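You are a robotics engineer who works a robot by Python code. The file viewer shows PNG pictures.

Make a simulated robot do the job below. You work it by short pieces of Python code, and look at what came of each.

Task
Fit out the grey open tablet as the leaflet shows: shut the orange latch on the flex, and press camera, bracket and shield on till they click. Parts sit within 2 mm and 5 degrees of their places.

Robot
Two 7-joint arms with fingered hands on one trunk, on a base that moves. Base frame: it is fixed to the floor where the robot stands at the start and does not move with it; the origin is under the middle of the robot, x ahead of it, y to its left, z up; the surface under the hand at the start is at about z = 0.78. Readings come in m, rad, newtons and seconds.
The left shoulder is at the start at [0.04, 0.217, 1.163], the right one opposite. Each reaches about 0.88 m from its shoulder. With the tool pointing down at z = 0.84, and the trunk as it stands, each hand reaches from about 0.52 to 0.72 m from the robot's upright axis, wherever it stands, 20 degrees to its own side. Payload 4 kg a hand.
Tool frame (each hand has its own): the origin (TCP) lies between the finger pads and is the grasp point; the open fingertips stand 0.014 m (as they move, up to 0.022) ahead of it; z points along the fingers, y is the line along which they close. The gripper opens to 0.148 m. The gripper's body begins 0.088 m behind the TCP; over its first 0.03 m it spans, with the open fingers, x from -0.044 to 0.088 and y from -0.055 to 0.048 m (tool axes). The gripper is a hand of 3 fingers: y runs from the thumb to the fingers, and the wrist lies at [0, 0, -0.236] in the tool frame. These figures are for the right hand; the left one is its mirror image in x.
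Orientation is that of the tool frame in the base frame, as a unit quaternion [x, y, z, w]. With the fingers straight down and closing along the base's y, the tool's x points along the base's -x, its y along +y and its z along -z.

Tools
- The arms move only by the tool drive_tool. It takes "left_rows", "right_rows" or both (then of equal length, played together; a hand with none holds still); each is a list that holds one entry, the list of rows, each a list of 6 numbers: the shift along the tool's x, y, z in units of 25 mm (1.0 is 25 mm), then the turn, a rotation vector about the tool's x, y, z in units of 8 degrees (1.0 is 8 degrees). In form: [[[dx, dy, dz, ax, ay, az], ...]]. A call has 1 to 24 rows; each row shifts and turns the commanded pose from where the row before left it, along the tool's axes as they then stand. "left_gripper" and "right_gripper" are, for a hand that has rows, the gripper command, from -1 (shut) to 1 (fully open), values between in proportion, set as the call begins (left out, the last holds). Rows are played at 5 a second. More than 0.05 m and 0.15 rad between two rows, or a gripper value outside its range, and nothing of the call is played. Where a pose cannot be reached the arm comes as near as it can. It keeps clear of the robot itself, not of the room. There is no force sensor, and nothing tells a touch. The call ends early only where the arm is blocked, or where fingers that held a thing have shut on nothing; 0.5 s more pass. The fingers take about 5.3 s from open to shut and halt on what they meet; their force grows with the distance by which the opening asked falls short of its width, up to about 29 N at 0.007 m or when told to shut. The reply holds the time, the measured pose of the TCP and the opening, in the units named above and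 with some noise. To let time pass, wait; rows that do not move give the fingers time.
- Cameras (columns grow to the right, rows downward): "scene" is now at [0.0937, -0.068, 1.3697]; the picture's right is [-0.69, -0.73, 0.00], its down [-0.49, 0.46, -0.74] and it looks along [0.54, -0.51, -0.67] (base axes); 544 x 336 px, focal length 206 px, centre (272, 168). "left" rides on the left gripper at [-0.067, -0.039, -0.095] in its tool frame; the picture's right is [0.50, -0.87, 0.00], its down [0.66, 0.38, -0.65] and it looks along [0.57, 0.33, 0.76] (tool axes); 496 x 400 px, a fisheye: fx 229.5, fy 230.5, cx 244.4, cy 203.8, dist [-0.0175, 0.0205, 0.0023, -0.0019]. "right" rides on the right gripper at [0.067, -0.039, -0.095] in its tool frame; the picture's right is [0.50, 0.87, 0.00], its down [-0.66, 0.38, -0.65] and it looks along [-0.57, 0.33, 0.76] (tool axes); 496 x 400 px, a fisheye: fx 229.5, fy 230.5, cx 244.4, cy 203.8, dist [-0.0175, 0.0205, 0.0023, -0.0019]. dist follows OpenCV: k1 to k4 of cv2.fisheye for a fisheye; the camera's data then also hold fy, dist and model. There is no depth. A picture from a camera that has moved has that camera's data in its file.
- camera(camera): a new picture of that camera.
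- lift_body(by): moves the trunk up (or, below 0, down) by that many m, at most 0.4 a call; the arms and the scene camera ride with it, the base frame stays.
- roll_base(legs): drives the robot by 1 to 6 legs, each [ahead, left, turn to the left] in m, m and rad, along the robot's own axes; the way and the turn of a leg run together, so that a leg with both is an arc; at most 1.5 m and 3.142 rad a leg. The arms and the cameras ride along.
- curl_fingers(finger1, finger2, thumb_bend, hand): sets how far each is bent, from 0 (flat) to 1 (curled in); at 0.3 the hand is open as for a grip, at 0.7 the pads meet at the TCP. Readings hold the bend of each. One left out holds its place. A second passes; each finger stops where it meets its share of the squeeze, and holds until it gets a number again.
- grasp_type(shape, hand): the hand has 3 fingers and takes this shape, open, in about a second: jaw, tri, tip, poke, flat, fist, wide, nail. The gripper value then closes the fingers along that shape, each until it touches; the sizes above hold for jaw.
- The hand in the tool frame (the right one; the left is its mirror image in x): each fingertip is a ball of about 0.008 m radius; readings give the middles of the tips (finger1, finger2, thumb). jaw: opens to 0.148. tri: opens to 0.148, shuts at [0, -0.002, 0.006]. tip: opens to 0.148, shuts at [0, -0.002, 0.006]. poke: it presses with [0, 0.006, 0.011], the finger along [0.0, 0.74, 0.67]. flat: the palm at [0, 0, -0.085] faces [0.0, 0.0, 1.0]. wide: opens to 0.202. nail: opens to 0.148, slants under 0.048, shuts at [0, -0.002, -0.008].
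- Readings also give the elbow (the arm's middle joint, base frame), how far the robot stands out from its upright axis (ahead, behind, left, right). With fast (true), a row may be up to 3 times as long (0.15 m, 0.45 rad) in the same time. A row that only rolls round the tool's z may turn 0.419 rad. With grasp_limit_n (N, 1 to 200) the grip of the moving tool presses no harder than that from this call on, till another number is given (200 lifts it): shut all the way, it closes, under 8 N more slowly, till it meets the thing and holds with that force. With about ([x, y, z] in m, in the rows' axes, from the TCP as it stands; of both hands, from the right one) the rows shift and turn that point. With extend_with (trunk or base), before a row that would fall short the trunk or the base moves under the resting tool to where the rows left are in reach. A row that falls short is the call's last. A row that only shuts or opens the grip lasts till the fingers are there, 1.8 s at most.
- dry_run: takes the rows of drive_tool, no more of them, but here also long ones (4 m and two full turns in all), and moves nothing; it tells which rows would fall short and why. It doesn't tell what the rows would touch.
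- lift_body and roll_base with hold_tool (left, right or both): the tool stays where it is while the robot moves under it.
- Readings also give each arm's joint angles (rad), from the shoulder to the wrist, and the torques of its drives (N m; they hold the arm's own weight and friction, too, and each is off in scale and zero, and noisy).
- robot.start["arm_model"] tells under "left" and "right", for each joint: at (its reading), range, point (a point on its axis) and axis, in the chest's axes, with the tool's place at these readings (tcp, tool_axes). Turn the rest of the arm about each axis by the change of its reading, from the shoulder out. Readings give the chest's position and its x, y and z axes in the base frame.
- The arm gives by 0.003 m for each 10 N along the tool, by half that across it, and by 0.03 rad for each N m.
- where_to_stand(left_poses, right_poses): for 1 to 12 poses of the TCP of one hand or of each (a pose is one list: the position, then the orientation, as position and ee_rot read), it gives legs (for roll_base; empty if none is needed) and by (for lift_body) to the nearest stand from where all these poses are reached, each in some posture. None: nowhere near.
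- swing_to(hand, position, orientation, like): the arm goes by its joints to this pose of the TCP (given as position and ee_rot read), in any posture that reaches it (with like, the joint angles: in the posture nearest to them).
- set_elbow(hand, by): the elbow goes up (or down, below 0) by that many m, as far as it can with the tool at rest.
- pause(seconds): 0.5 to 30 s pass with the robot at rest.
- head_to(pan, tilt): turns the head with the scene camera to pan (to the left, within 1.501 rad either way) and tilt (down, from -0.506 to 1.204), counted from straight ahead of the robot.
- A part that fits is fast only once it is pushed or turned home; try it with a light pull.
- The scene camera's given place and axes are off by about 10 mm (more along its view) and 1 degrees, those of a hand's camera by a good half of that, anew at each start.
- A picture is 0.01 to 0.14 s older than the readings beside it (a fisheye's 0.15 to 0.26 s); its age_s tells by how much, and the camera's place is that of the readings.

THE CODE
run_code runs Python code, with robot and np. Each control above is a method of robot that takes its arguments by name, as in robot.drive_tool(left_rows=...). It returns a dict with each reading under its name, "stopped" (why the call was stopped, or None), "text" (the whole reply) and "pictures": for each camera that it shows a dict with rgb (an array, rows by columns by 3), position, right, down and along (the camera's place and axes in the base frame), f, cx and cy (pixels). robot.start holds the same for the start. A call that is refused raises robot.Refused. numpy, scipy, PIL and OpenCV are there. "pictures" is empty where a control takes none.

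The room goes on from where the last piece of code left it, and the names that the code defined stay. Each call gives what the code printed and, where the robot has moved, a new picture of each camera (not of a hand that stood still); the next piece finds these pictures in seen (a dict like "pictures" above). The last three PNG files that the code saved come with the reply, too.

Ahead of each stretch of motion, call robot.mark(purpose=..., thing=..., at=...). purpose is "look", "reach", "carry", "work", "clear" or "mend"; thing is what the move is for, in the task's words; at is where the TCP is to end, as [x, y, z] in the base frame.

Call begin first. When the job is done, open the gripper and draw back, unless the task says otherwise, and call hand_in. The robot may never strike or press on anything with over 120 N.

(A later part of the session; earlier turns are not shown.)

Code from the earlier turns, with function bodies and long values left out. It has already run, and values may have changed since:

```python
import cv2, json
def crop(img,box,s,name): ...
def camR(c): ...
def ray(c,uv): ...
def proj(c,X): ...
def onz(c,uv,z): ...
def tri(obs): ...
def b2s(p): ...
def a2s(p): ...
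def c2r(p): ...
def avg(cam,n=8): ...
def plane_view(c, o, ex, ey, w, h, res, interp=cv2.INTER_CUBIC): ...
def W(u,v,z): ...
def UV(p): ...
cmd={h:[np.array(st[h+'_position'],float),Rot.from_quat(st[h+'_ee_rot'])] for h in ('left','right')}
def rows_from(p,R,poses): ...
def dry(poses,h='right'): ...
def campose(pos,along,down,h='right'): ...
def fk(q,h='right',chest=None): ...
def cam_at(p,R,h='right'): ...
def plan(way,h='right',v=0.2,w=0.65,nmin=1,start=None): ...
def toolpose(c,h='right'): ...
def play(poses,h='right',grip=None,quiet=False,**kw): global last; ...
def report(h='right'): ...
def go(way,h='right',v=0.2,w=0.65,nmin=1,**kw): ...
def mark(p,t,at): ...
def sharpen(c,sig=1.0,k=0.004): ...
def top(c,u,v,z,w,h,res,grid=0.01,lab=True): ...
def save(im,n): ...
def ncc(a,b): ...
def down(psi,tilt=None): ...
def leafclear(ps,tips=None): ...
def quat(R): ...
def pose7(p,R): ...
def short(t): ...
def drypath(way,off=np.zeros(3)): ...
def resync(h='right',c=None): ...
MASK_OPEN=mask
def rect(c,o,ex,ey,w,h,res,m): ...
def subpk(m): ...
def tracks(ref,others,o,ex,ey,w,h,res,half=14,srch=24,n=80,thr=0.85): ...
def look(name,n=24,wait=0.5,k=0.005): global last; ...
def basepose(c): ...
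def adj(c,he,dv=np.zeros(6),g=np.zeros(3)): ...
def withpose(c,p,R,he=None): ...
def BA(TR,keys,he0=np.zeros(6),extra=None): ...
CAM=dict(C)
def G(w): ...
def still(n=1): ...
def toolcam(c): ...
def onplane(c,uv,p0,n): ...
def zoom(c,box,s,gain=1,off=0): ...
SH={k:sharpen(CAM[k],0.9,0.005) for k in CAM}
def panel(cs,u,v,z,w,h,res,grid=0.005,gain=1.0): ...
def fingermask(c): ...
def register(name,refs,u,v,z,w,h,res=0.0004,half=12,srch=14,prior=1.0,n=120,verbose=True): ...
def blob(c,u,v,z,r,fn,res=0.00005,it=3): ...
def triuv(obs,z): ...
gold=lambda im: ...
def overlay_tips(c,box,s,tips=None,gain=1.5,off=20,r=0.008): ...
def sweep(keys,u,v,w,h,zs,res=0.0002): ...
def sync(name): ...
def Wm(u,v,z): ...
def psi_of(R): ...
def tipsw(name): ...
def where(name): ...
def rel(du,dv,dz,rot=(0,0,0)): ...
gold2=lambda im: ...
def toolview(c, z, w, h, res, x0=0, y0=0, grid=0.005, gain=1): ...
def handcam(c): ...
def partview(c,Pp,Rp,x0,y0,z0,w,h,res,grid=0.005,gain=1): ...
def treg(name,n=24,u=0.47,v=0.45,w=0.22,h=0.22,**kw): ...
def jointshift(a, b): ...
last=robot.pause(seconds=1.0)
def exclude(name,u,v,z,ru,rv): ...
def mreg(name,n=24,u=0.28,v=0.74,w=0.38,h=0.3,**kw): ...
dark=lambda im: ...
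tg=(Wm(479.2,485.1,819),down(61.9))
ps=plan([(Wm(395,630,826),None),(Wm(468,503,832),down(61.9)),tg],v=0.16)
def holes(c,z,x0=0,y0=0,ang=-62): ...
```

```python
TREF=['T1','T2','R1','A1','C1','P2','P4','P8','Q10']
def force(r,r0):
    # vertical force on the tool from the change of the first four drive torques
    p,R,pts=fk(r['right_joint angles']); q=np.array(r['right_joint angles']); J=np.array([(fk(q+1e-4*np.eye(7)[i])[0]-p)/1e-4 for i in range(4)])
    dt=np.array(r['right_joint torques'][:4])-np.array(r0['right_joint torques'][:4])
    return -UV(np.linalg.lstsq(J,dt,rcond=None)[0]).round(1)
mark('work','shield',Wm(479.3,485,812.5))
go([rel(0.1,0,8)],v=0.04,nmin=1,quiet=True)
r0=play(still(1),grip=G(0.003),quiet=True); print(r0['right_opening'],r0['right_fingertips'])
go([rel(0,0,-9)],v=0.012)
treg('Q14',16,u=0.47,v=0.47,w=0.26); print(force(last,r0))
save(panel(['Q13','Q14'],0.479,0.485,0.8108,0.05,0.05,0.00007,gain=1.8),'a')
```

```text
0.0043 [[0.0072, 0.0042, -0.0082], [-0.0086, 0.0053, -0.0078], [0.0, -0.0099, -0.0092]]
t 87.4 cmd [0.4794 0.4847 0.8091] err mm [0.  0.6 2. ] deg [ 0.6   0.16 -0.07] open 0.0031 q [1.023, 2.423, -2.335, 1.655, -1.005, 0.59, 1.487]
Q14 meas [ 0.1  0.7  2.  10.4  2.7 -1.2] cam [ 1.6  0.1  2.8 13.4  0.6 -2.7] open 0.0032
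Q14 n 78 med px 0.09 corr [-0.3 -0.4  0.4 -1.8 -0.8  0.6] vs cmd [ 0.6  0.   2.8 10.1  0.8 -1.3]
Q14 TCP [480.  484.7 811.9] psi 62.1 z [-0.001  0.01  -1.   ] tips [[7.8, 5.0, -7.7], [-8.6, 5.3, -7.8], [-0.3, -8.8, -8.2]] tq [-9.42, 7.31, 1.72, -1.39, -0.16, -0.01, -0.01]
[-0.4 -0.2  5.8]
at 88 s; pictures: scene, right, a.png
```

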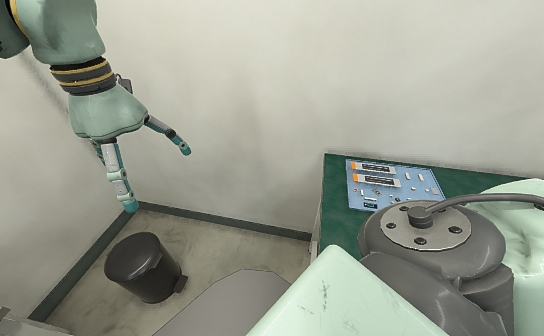

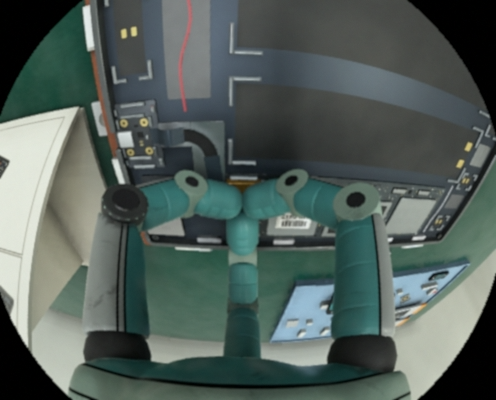

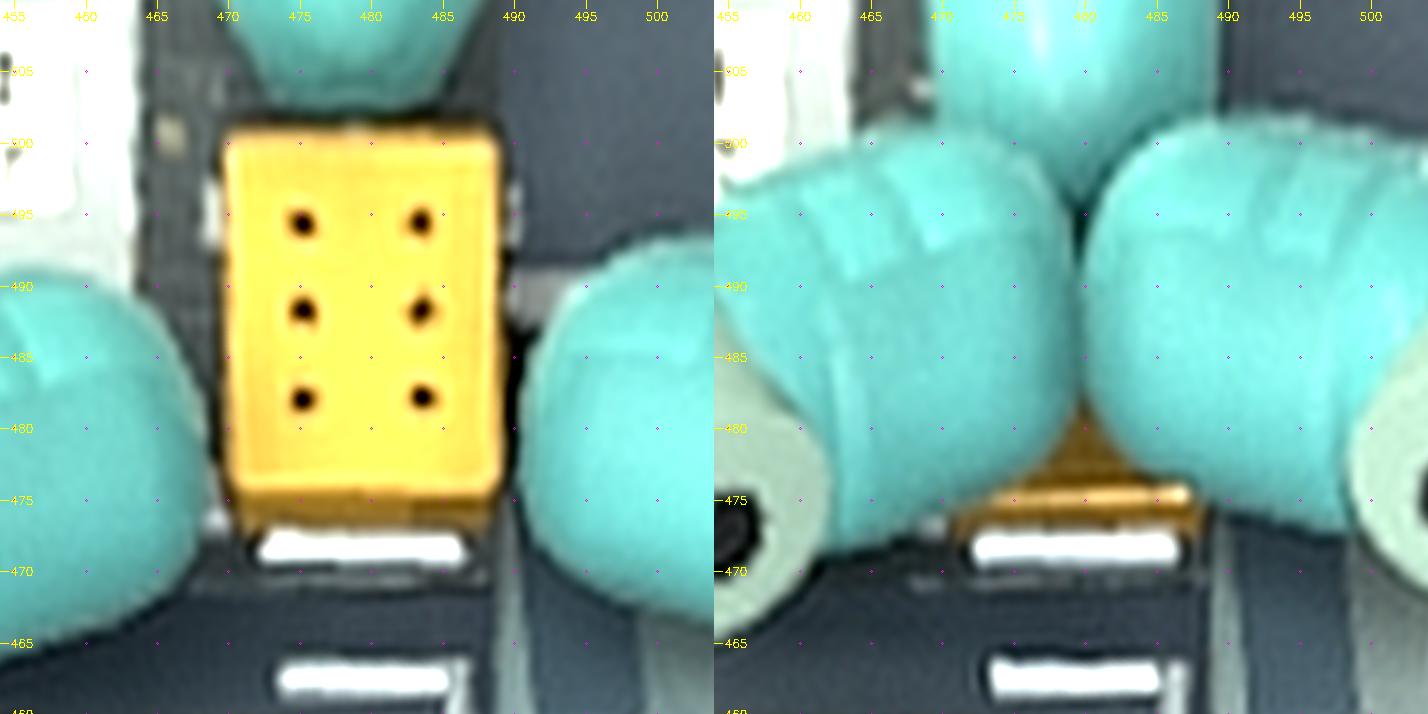

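```python
go([rel(-0.3,0,-3.2)],v=0.01,quiet=True)
treg('Q15',16,u=0.47,v=0.47,w=0.26); print(force(last,r0))
tg=rel(-3,12,26)
mark('clear','shield',tg[0])
go([rel(0,0,12),tg],v=0.04,quiet=True)
play(still(1),grip=G(0.03),quiet=True)
treg('Q16',24,u=0.47,v=0.47,w=0.26); holes(CAM['Q16'],0.8124,0.4792,0.4851,0)
save(panel(['Q14','Q15','Q16'],0.479,0.485,0.8108,0.04,0.05,0.00007,gain=1.6),'a')
save(panel(['M1','M3','Q1'],0.385,0.765,0.7884,0.075,0.09,0.00012),'b')
```

```text
Q15 meas [ 0.3  0.6  4.8 10.2  0.7 -3. ] cam [ 1.6  0.5  6.1 14.1 -1.4 -3.6] open 0.0039
Q15 n 81 med px 0.1 corr [-0.3 -0.4  0.3 -1.4 -0.7  1.1] vs cmd [ 0.7  0.2  5.7 10.7 -1.  -2.2]
Q15 TCP [479.8 484.9 811.6] psi 62.1 z [ 0.001  0.011 -1.   ] tips [[8.4, 5.4, -9.4], [-7.9, 4.6, -9.4], [-0.1, -9.2, -9.3]] tq [-8.09, 6.02, 0.48, -0.26, -0.2, 0.02, -0.01]
[ 0.1  0.9 12.2]
Q16 meas [-0.   1.3 -1.  10.4  2.7 -3. ] cam [-0.  -0.  -0.4  9.7  4.2 -2.4] open 0.0285
Q16 n 98 med px 0.09 corr [ 0.2 -0.4  1.4 -1.7 -0.8  0.5] vs cmd [ 0.2  0.2  0.7  8.4  2.7 -2.2]
Q16 TCP [476.3 496.9 832.6] psi 62.1 z [-0.003  0.008 -1.   ] tips [[20.7, 10.9, -9.0], [-20.2, 11.2, -7.9], [-0.3, -23.6, -8.6]] tq [-9.81, 9.88, 2.69, -1.99, -0.09, -0.04, 0.01]
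centre [479.4  485.89] dx 8.04 0.5 dy 12.06 0.2
at 92 s; pictures: scene, right, a.png, b.png
```

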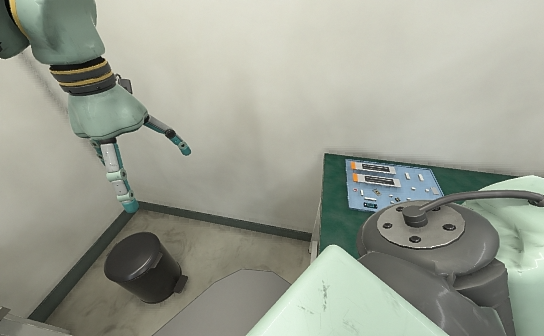

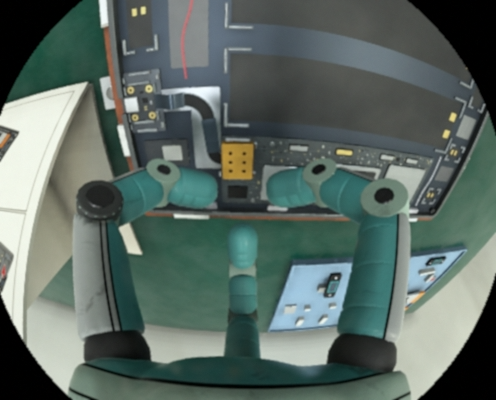

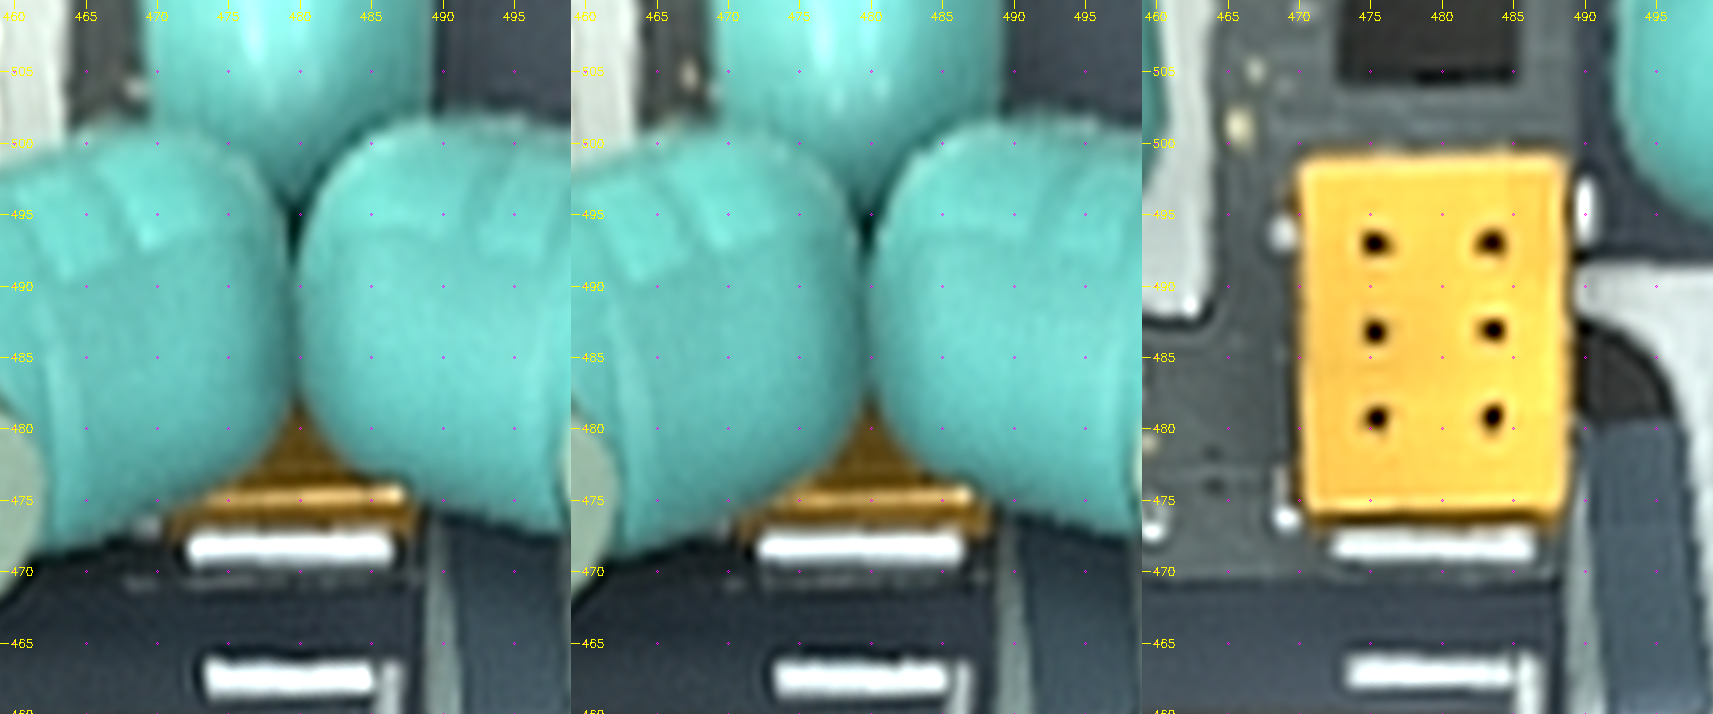

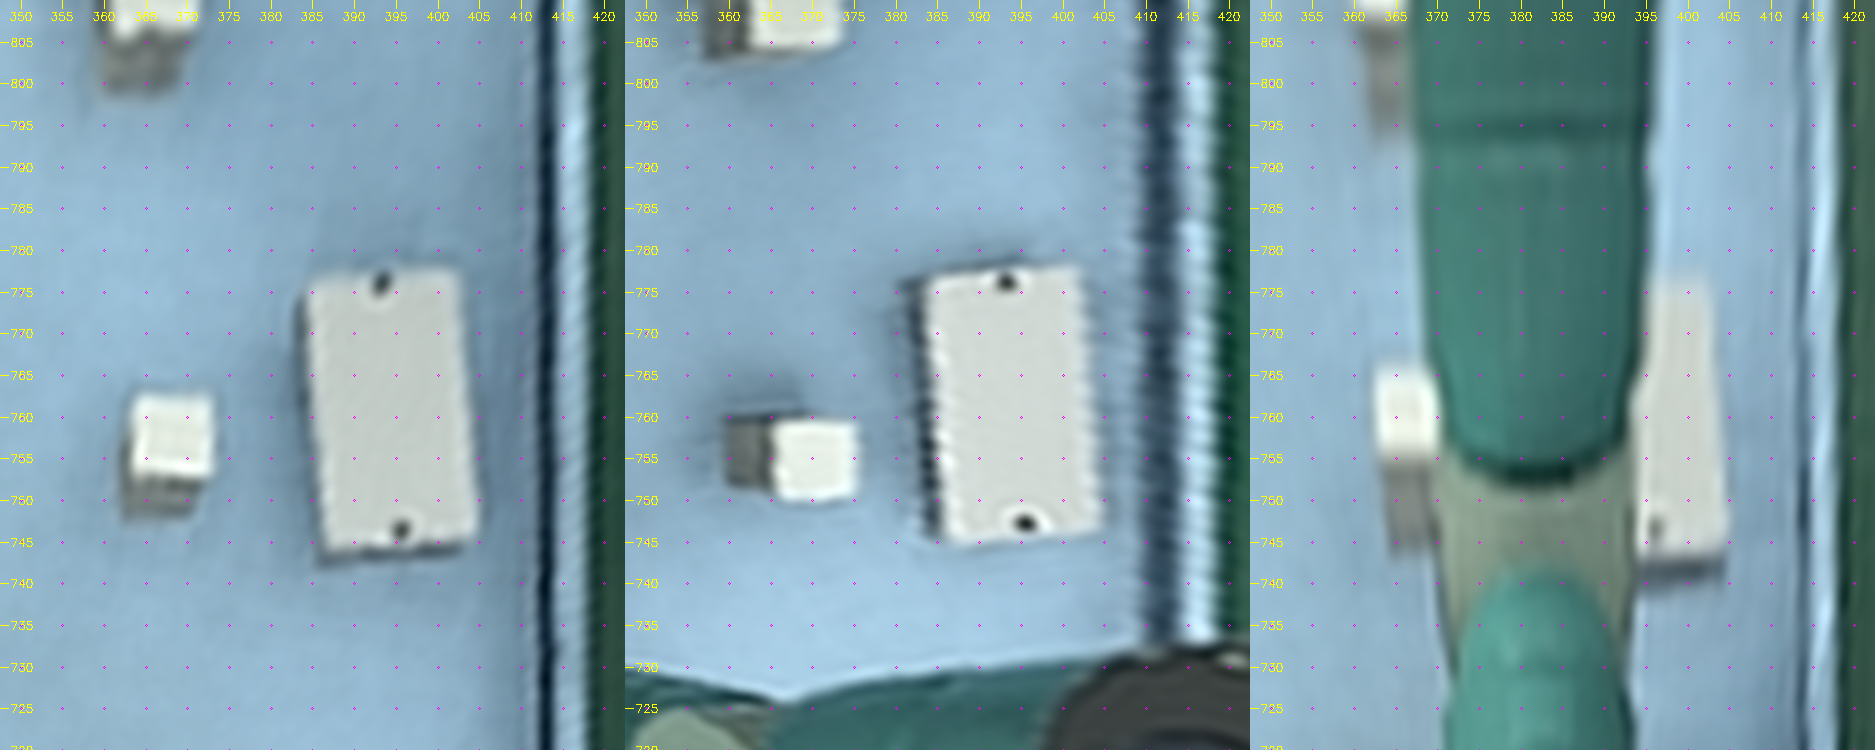

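```python
sync('Q16')
tg=(Wm(394.5,760.5,795),down(64.5))
ps=plan([(Wm(410,715,828),down(64)),tg],v=0.18); print(short(dry(ps)))
mark('reach','bracket',Wm(394.5,760.5,788))
play(ps,grip=G(0.002))
mreg('K1',16,u=0.3,v=0.75); r0=last
save(panel(['K1'],0.385,0.755,0.7884,0.075,0.09,0.0001),'a')
```

```text
every row is in reach
t 94.6 cmd [0.3945 0.7605 0.795 ] err mm [-0.7  0.9 -1.3] deg [-0.23  0.02  0.1 ] open 0.0 q [0.908, 1.784, -2.019, 0.908, -0.888, 1.059, 1.419]
K1 meas [-0.5  0.9 -1.6 -2.   0.2  1.8] cam [-1.1  1.2  0.5  0.3 -0.9  0.5] open 0.0
K1 n 29 med px 0.11 corr [ 0.5 -0.5 -0.5  0.5 -0.6  2.1] vs cmd [-0.2  0.6 -1.1 -0.3 -0.9  3.3]
K1 TCP [394.3 761.1 793.9] psi 64.7 z [ 0.001 -0.    -1.   ] tips [[7.1, 3.7, -7.4], [-7.3, 3.8, -7.0], [-0.2, -6.6, -8.5]] tq [-1.28, 14.8, 2.47, -2.78, -0.23, -0.13, 0.06]
at 95 s; pictures: scene, right, a.png
```

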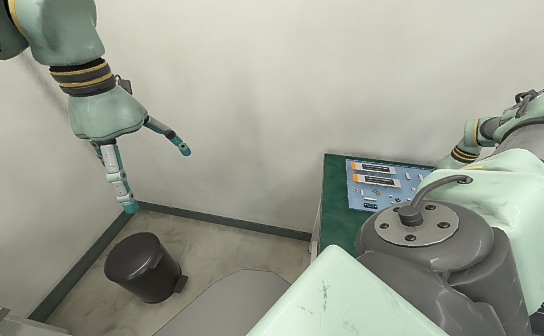

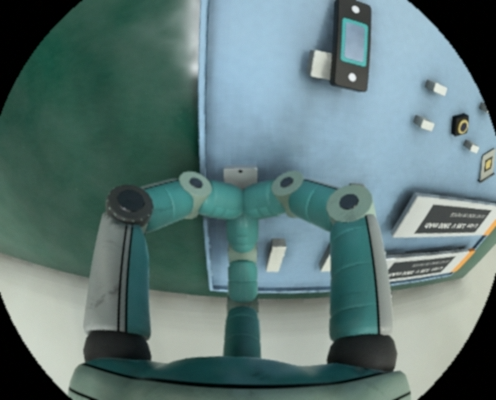

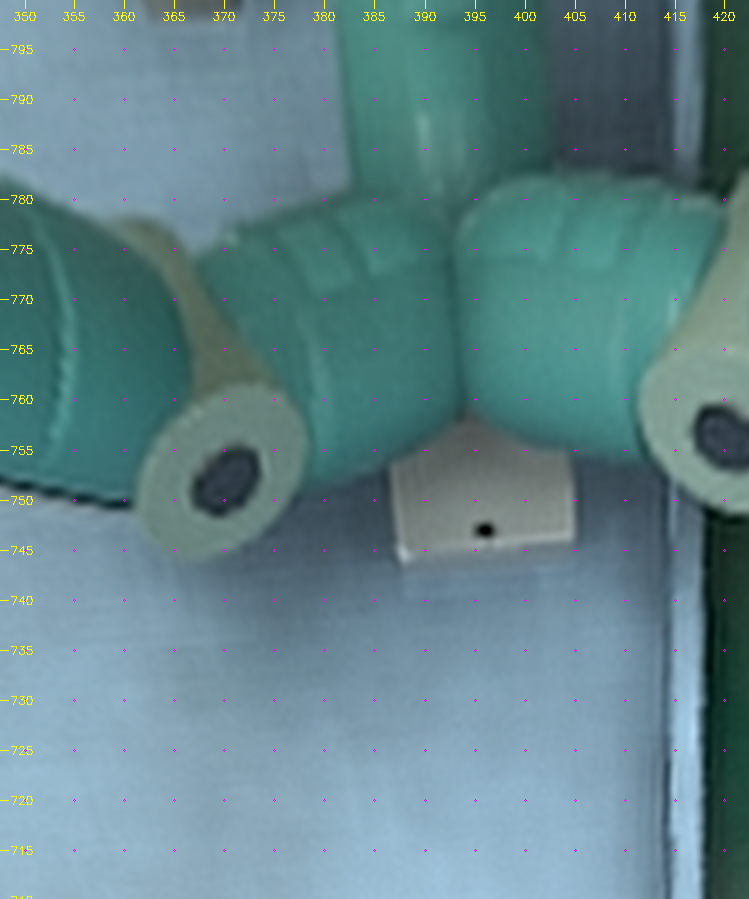

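```python
def forget(refs,u,v,z,ru,rv,ang=0):
    a=np.radians(ang); ex=np.array([np.cos(a),np.sin(a)]); ey=np.array([-np.sin(a),np.cos(a)])
    for k in refs:
        m=CAM[k].get('mask',MASK_OPEN).copy()
        cv2.fillPoly(m,[proj(CAM[k],[Wm(*(np.array([u,v])+i*ru*ex+j*rv*ey),z) for i,j in [(-1,-1),(0,-1),(1,-1),(1,0),(1,1),(0,1),(-1,1),(-1,0)]]).clip(-2000,2000).astype(np.int32)],0); CAM[k]['mask']=m
MREF=['M1','M3','N1','M0','N6','Q1','Q4','Q9','K1']
forget(MREF,394.5,761.5,788,10,17); forget(MREF,383,654.5,788,10,13); forget(MREF,313,812,793,11,10); forget(MREF,327,850,789,22,18)
sync('K1')
mark('work','bracket',Wm(385.5,745,788))
go([(Wm(394.6,761,787.7),None)],v=0.02,nmin=2,quiet=True); print(force(last,r0))
go([rel(-9,-16,0)],v=0.025); print(force(last,r0))
mreg('K2',16,u=0.3,v=0.75)
save(panel(['K2'],0.385,0.745,0.7884,0.075,0.09,0.0001),'a')
```

```text
[-4.3 -5.8  8.6]
t 97.3 cmd [0.3856 0.745  0.7877] err mm [-1.   0.6  0.1] deg [-0.22 -0.04 -0.09] open 0.0 q [0.874, 1.829, -1.988, 1.044, -0.911, 0.963, 1.513]
[-0.4 -0.7  1.4]
K2 meas [-0.7  0.6  0.4 -3.9 -0.6 -1.5] cam [ 0.2  0.6  1.1  2.3  0.3 -2.3] open 0.0
K2 n 65 med px 0.1 corr [ 0.1 -1.  -0.2  1.4 -1.3  3.2] vs cmd [-0.2 -0.5  0.6  0.6 -1.4  1.3]
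K2 TCP [385.4 744.5 788.3] psi 64.8 z [ 0.002  0.    -1.   ] tips [[4.9, 3.1, -7.0], [-6.9, 4.4, -7.9], [-0.2, -7.2, -7.0]] tq [-1.7, 13.42, 2.02, -2.27, -0.15, 0.11, 0.01]
at 98 s; pictures: scene, right, a.png
```

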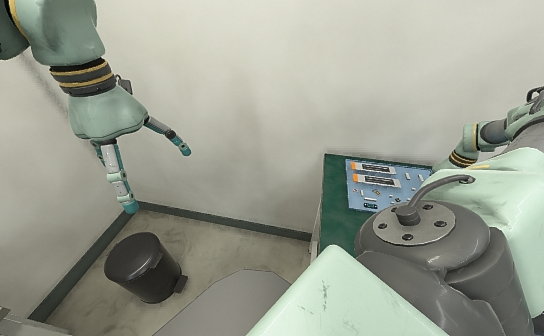

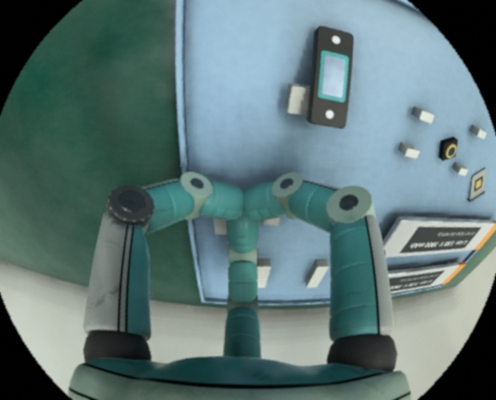

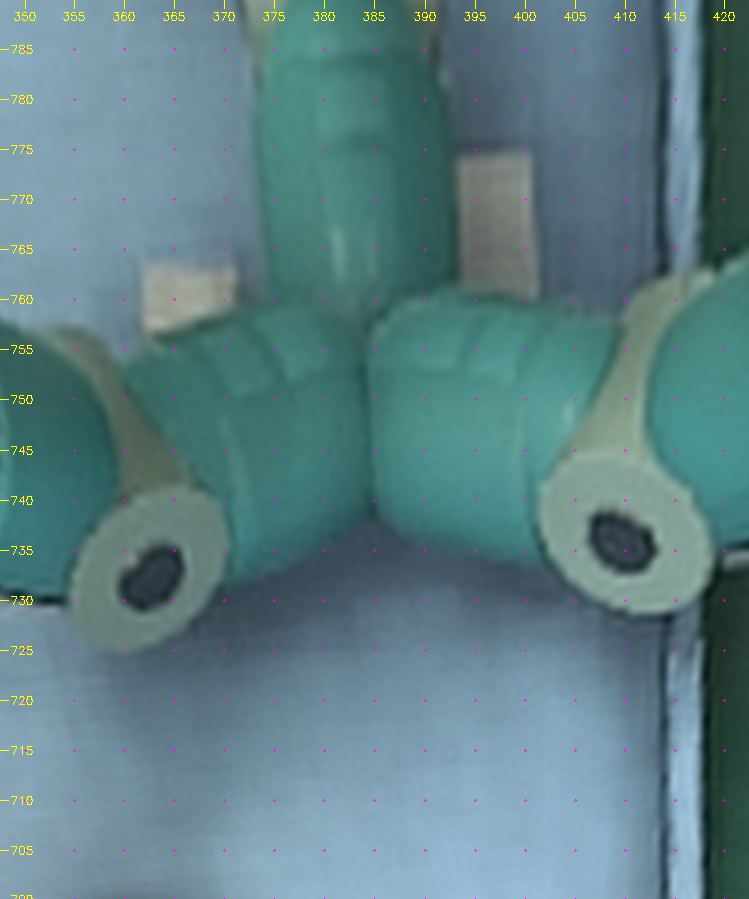

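```python
sync('K2')
mark('mend','bracket',Wm(401,790,787))
go([rel(0,0,6),(Wm(399,784,795),down(33)),(Wm(401,790,790),down(30))],v=0.08)
mreg('K3',24,u=0.3,v=0.75); print(tipsw('K3'))
save(panel(['K3'],0.39,0.765,0.7884,0.075,0.09,0.0001),'a')
```

```text
t 99.7 cmd [0.401 0.79  0.79 ] err mm [-0.1  1.7 -1.2] deg [-0.15 -0.06  0.33] open 0.0 q [0.792, 1.6, -2.171, 0.56, -0.559, 1.225, 1.759]
K3 meas [ 0.1  1.4 -1.9 -4.5 -0.3 -4.2] cam [-0.8  0.2 -1.8 -3.2 -3.  -2.9] open 0.0
K3 n 16 med px 0.12 corr [ 0.5  0.1 -0.2  1.4  0.4  2. ] vs cmd [ 0.2  0.9 -2.1 -2.5 -1.2 -1.6]
K3 TCP [401.2 790.9 787.9] psi 29.9 z [ 0.001 -0.002 -1.   ] tips [[6.0, 4.2, -7.3], [-6.9, 4.4, -7.9], [-0.2, -7.2, -7.0]] tq [-0.09, 17.34, 0.73, -4.34, -0.17, -0.08, 0.06]
[[393.8809 791.6003 795.2102]
 [404.9624 798.2074 795.8069]
 [404.9398 784.8094 794.9404]]
at 100 s; pictures: scene, right, a.png
```

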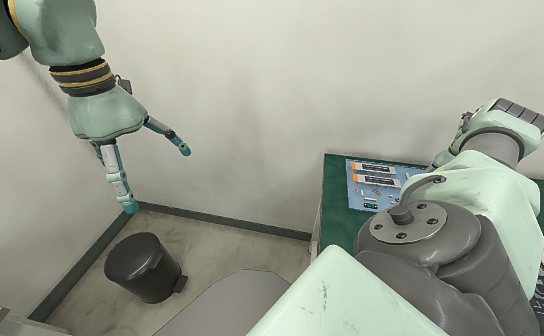

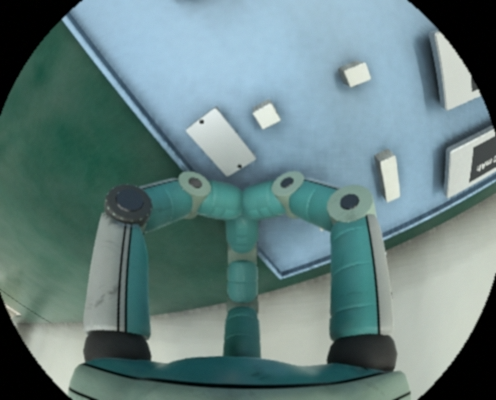

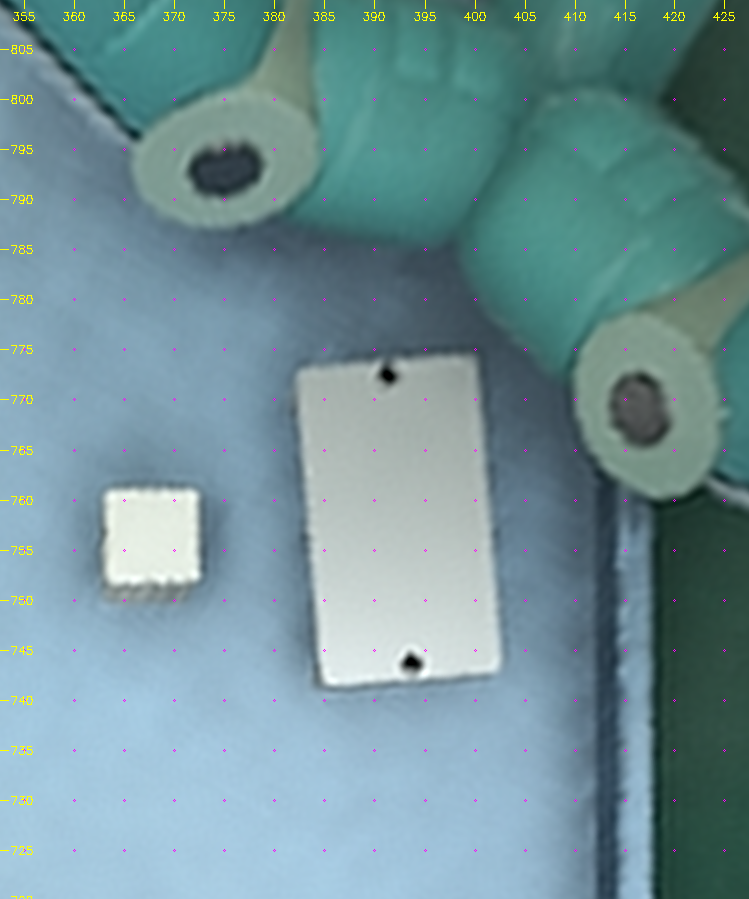

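```python
MREF+=['K2','K3']; forget(['K2','K3'],392.5,758,788,10,17)
go([rel(-1.3,-2.5,-1.9),rel(-5.3,-11.5,-2.1)],v=0.02)
mreg('K4',16,u=0.3,v=0.75)
save(panel(['K4'],0.39,0.755,0.7884,0.075,0.09,0.0001),'a')
```

```text
t 102.1 cmd [0.3957 0.7785 0.7879] err mm [-2.3 -0.8 -0.8] deg [-0.26 -0.01 -0.24] open 0.0 q [0.813, 1.688, -2.049, 0.747, -0.717, 1.115, 1.902]
K4 meas [-2.3 -1.  -0.9 -4.5 -0.3 -4.2] cam [-1.8 -0.9 -0.4 -2.5 -0.8 -2.6] open 0.0
K4 n 39 med px 0.15 corr [ 1.2 -0.1 -0.4 -0.4 -2.2  2.6] vs cmd [-0.9 -1.  -1.  -3.8 -2.8 -0.8]
K4 TCP [394.8 777.5 786.9] psi 30.0 z [ 0.003 -0.004 -1.   ] tips [[6.0, 4.2, -7.3], [-6.9, 4.4, -7.9], [-0.2, -7.2, -7.0]] tq [-0.41, 17.18, 1.64, -4.08, -0.11, -0.07, -0.04]
at 103 s; pictures: scene, right, a.png
```

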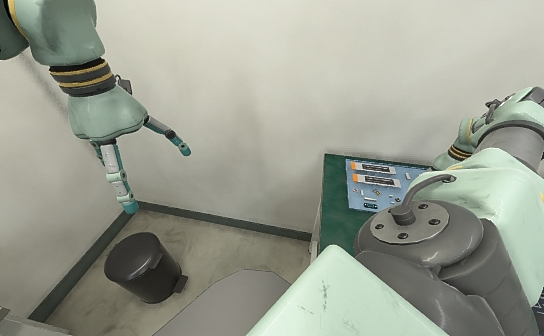

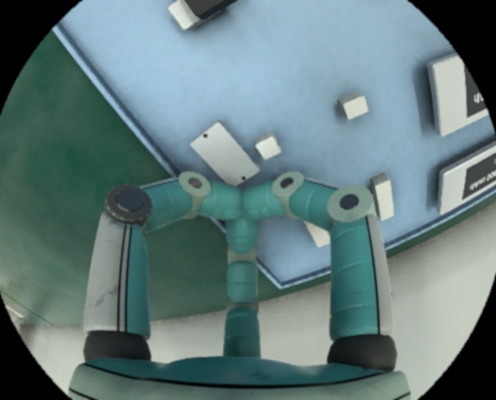

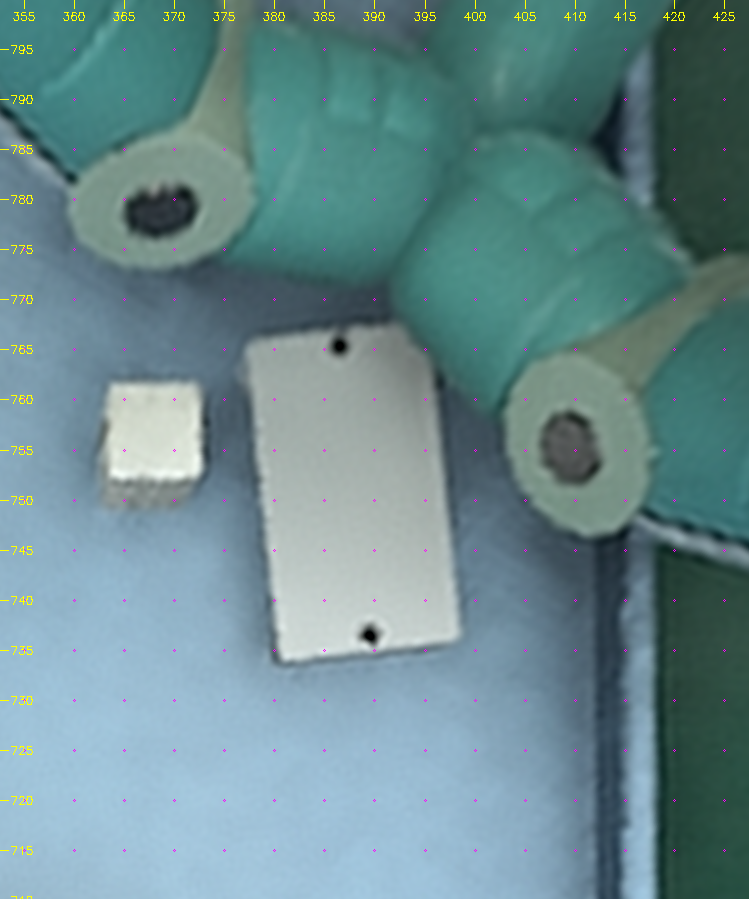

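```python
go([rel(-3.2,-8,0)],v=0.02,quiet=True)
cmd['right'][0]=cmd['right'][0]+Wm(-0.9,-1,-1)
mark('reach','bracket',Wm(384.3,747.3,785))
go([rel(0.5,1,7),(Wm(385,749,797),down(64)),(Wm(384.3,747.3,795),down(66))],v=0.06,grip=G(0.029))
mreg('K5',24,u=0.3,v=0.75); print(tipsw('K5'))
save(panel(['K5'],0.385,0.745,0.7884,0.075,0.09,0.0001),'a')
```

```text
t 106.3 cmd [0.3843 0.7473 0.795 ] err mm [-1.3  1.   1.9] deg [-0.23  0.02 -0.31] open 0.0297 q [0.808, 1.833, -1.929, 1.04, -0.897, 0.977, 1.484]
K5 meas [-1.4  1.1  1.8 -4.   0.4 -5.4] cam [-1.   0.9  1.9 -1.2 -0.6 -4.3] open 0.0297
K5 n 58 med px 0.11 corr [ 1.6 -0.3 -0.9  2.4 -1.8  3.1] vs cmd [ 0.4  0.7  1.  -0.2 -1.9 -1.8]
K5 TCP [384.7 748.  796. ] psi 65.9 z [ 0.002 -0.    -1.   ] tips [[19.1, 11.0, -8.1], [-19.1, 10.6, -8.4], [0.2, -23.5, -7.9]] tq [-1.41, 15.94, 2.7, -3.53, -0.15, -0.09, 0.07]
[[366.8148 735.0213 804.022 ]
 [382.7804 769.727  804.3449]
 [406.0256 738.1832 803.8966]]
at 107 s; pictures: scene, right, a.png
```

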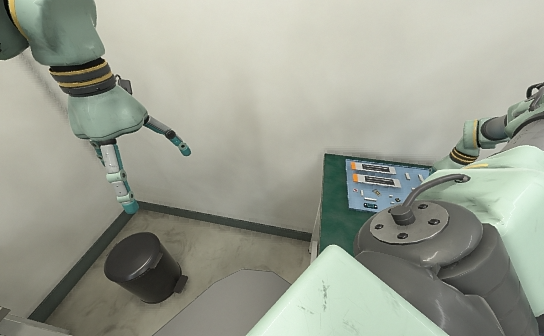

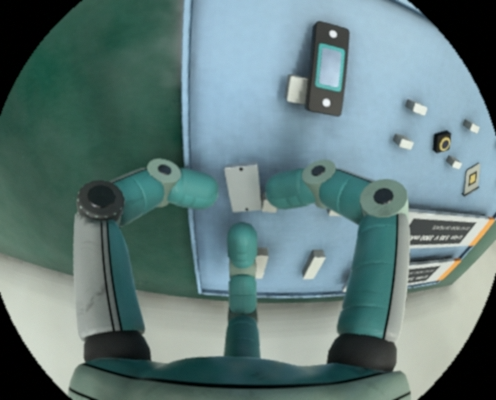

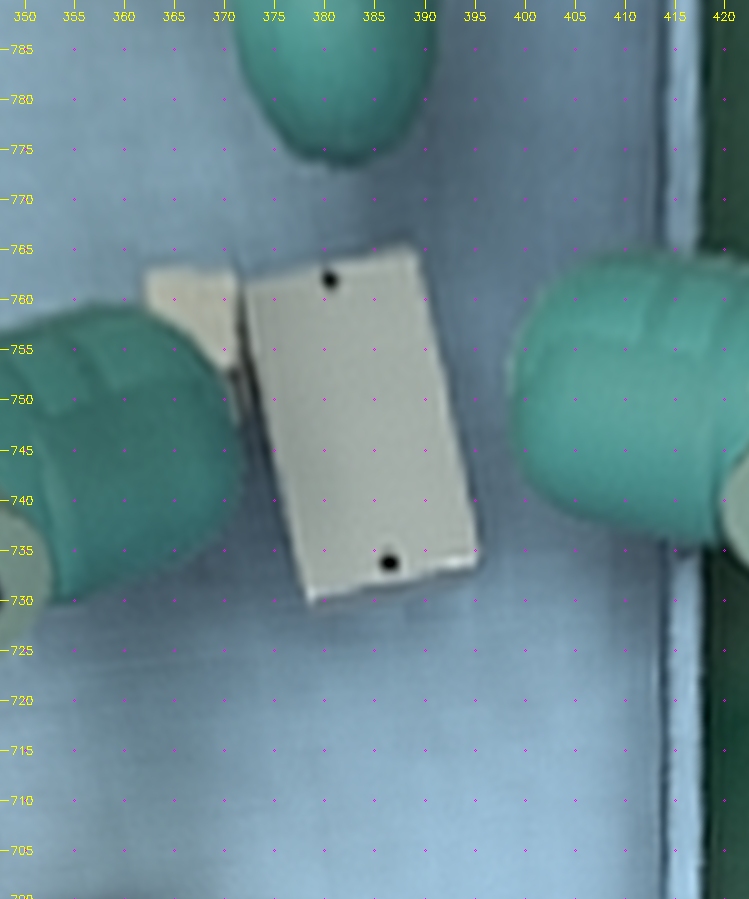

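```python
MREF+=['K5']
sync('K5')
go([(Wm(382.8,751.5,791),down(71.7)),(Wm(382.8,751.5,784.7),None)],v=0.02,grip=G(0.026))
mreg('K6',16,u=0.3,v=0.75); print(tipsw('K6'))
save(panel(['K6'],0.385,0.745,0.7884,0.075,0.07,0.0001),'a')
```

```text
t 108.0 cmd [0.3828 0.7515 0.7847] err mm [-0.2  1.   0.3] deg [ 0.11 -0.    0.  ] open 0.0256 q [0.836, 1.803, -1.976, 1.012, -0.867, 0.962, 1.37]
K6 meas [-0.4  1.2  0.1  1.9 -2.1 -1.9] cam [-0.6  0.4  0.6  3.8 -2.1 -1.9] open 0.0262
K6 n 62 med px 0.08 corr [ 0.5 -0.8  0.2  1.6 -1.3  3.3] vs cmd [ 0.  -0.1  0.5  4.4 -3.3  1.5]
K6 TCP [382.8 751.4 785.2] psi 71.8 z [ 0.003  0.004 -1.   ] tips [[18.1, 11.4, -8.4], [-18.1, 10.4, -8.0], [-0.1, -21.0, -7.6]] tq [-1.66, 14.23, 2.8, -2.67, 0.03, -0.19, 0.04]
[[366.3013 737.78   793.4689]
 [378.5687 771.8545 793.2604]
 [402.7694 744.9424 792.8222]]
at 108 s; pictures: scene, right, a.png
```

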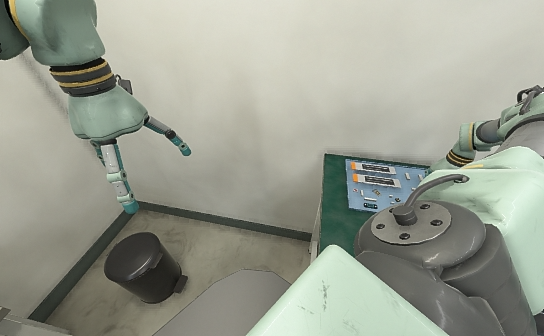

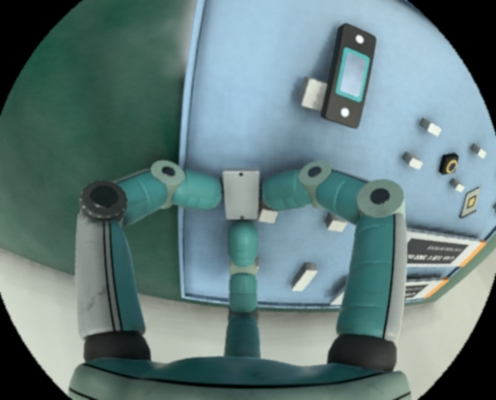

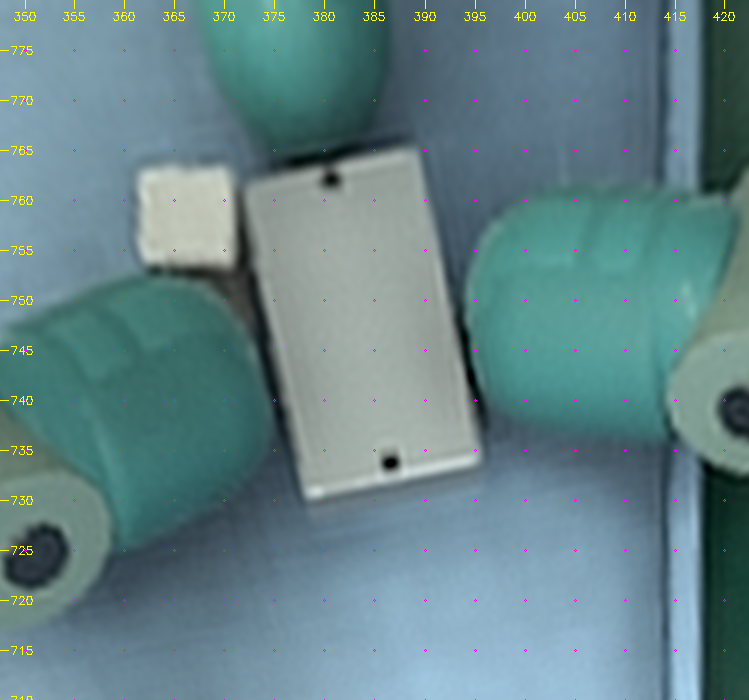

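```python
go([rel(0.2,0,-0.6)],nmin=1,grip=-1,grasp_limit_n=5,quiet=True); print(last['right_opening'])
mreg('K7',12,u=0.3,v=0.75)
if last['right_opening']>0.015:
    mark('carry','bracket',Wm(532.3,452,813))
    go([rel(0.5,0,16)],v=0.04,nmin=2)
    mreg('K8',24,u=0.3,v=0.75)
    def hand60(c,psi=60): return withpose(c,np.zeros(3),down(psi))
    save(panel([hand60(SH[k]) for k in ('K6','K7','K8')],0,-0.002,0.0038,0.04,0.05,0.00007),'a')
```

```text
0.0188
K7 meas [-1.1 -1.   0.6  2.1  1.9 -1.9] cam [-1.4  0.1  0.4  5.5  0.3 -0.6] open 0.0186
K7 n 65 med px 0.09 corr [ 0.8  0.3  0.1  0.6 -2.1  3.1] vs cmd [-0.5 -0.1  0.6  4.4 -1.   1.8]
K7 TCP [382.5 751.4 784.7] psi 71.8 z [ 0.001  0.004 -1.   ] tips [[11.9, 7.1, -9.8], [-14.8, 7.9, -9.1], [-0.2, -17.5, -9.6]] tq [-1.85, 14.98, 1.75, -2.57, -0.36, 0.14, -0.01]
t 111.1 cmd [0.3835 0.7515 0.8001] err mm [-0.2 -0.4 -1.6] deg [ 0.11 -0.    0.  ] open 0.0161 q [0.806, 1.833, -1.915, 1.035, -0.909, 0.988, 1.382]
K8 meas [-0.4 -0.6 -1.5  2.1  1.9 -1.9] cam [-0.3  0.5 -0.9  4.   0.7 -1.7] open 0.0161
K8 n 67 med px 0.09 corr [ 0.3  0.4  0.   1.3 -1.6  3.9] vs cmd [-0.1  0.3 -1.2  4.3 -0.3  2.1]
K8 TCP [383.4 751.8 798.9] psi 71.8 z [ 0.     0.004 -1.   ] tips [[12.1, 6.6, -9.4], [-13.4, 8.7, -8.7], [-0.1, -16.2, -8.5]] tq [-1.57, 16.73, 2.59, -2.86, -0.18, -0.14, 0.04]
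at 112 s; pictures: scene, right, a.png
```

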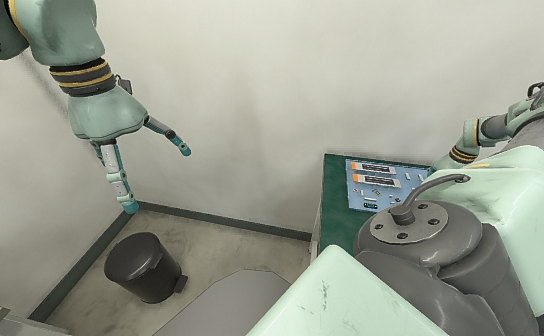

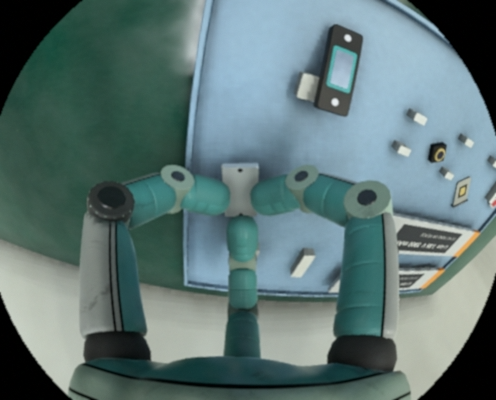

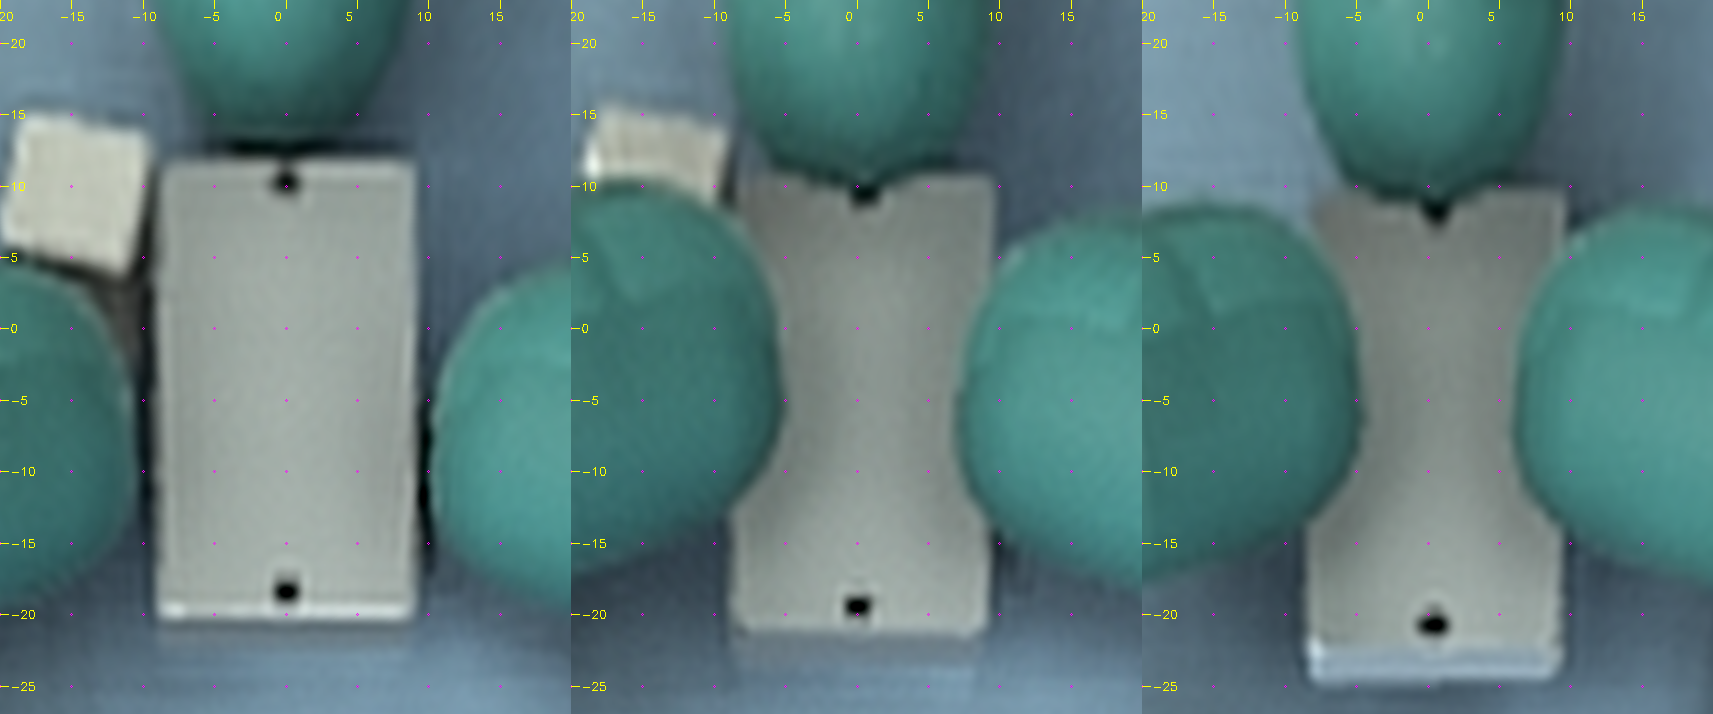

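```python
sync('K8')
tg=(Wm(531.8,454,821),down(60))
ps=plan([(Wm(395,727,826),None),(Wm(522,473,833),down(60)),tg],v=0.18); print(short(dry(ps)),leafclear(ps).min())
play(ps)
TREF+=['Q16']; forget(TREF,479.3,485,812,10,13)
treg('K9',24,u=0.47,v=0.45,w=0.26)
def bholes(c,z,x0,y0,L=0.0143):
    f=lambda im:np.median(im[...,0])*0.8-im[...,0]
    hs=np.array([blob(c,x0,y0+j*L,z,0.0016,f) for j in(-1,1)])*1000; d=hs[1]-hs[0]
    print('holes',hs.round(2).tolist(),'centre',hs.mean(0).round(2),'len',np.linalg.norm(d).round(2),'yaw',np.degrees(np.arctan2(-d[0],d[1])).round(1))
save(panel([hand60(SH[k]) for k in ('K6','K8','K9')],0,-0.002,0.0038,0.04,0.05,0.00007),'a')
save(panel(['K9','Q16'],0.532,0.448,0.8108,0.05,0.06,0.00007,gain=1.3),'b')
```

```text
every row is in reach 0.022
t 114.3 cmd [0.5318 0.454  0.821 ] err mm [-0.3 -0.7  2.5] deg [-0.32  0.16 -0.04] open 0.0161 q [1.082, 2.484, -2.391, 1.497, -0.925, 0.73, 1.251]
K9 meas [-0.4 -0.7  2.6 -5.9  0.9 -0.7] cam [-0.5 -0.4  2.2 -4.   0.1  0.5] open 0.0161
K9 n 47 med px 0.11 corr [-0.6 -0.6 -0.  -2.2  0.6  1.3] vs cmd [-1.1 -1.1  2.4 -7.2  1.1  1.2]
K9 TCP [530.7 452.9 823.4] psi 60.1 z [-0.001 -0.007 -1.   ] tips [[12.1, 6.6, -9.4], [-13.4, 8.7, -8.7], [-0.1, -16.2, -8.5]] tq [-12.25, 7.15, 2.63, -2.84, -0.12, -0.06, 0.04]
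at 115 s; pictures: scene, right, a.png, b.png
```

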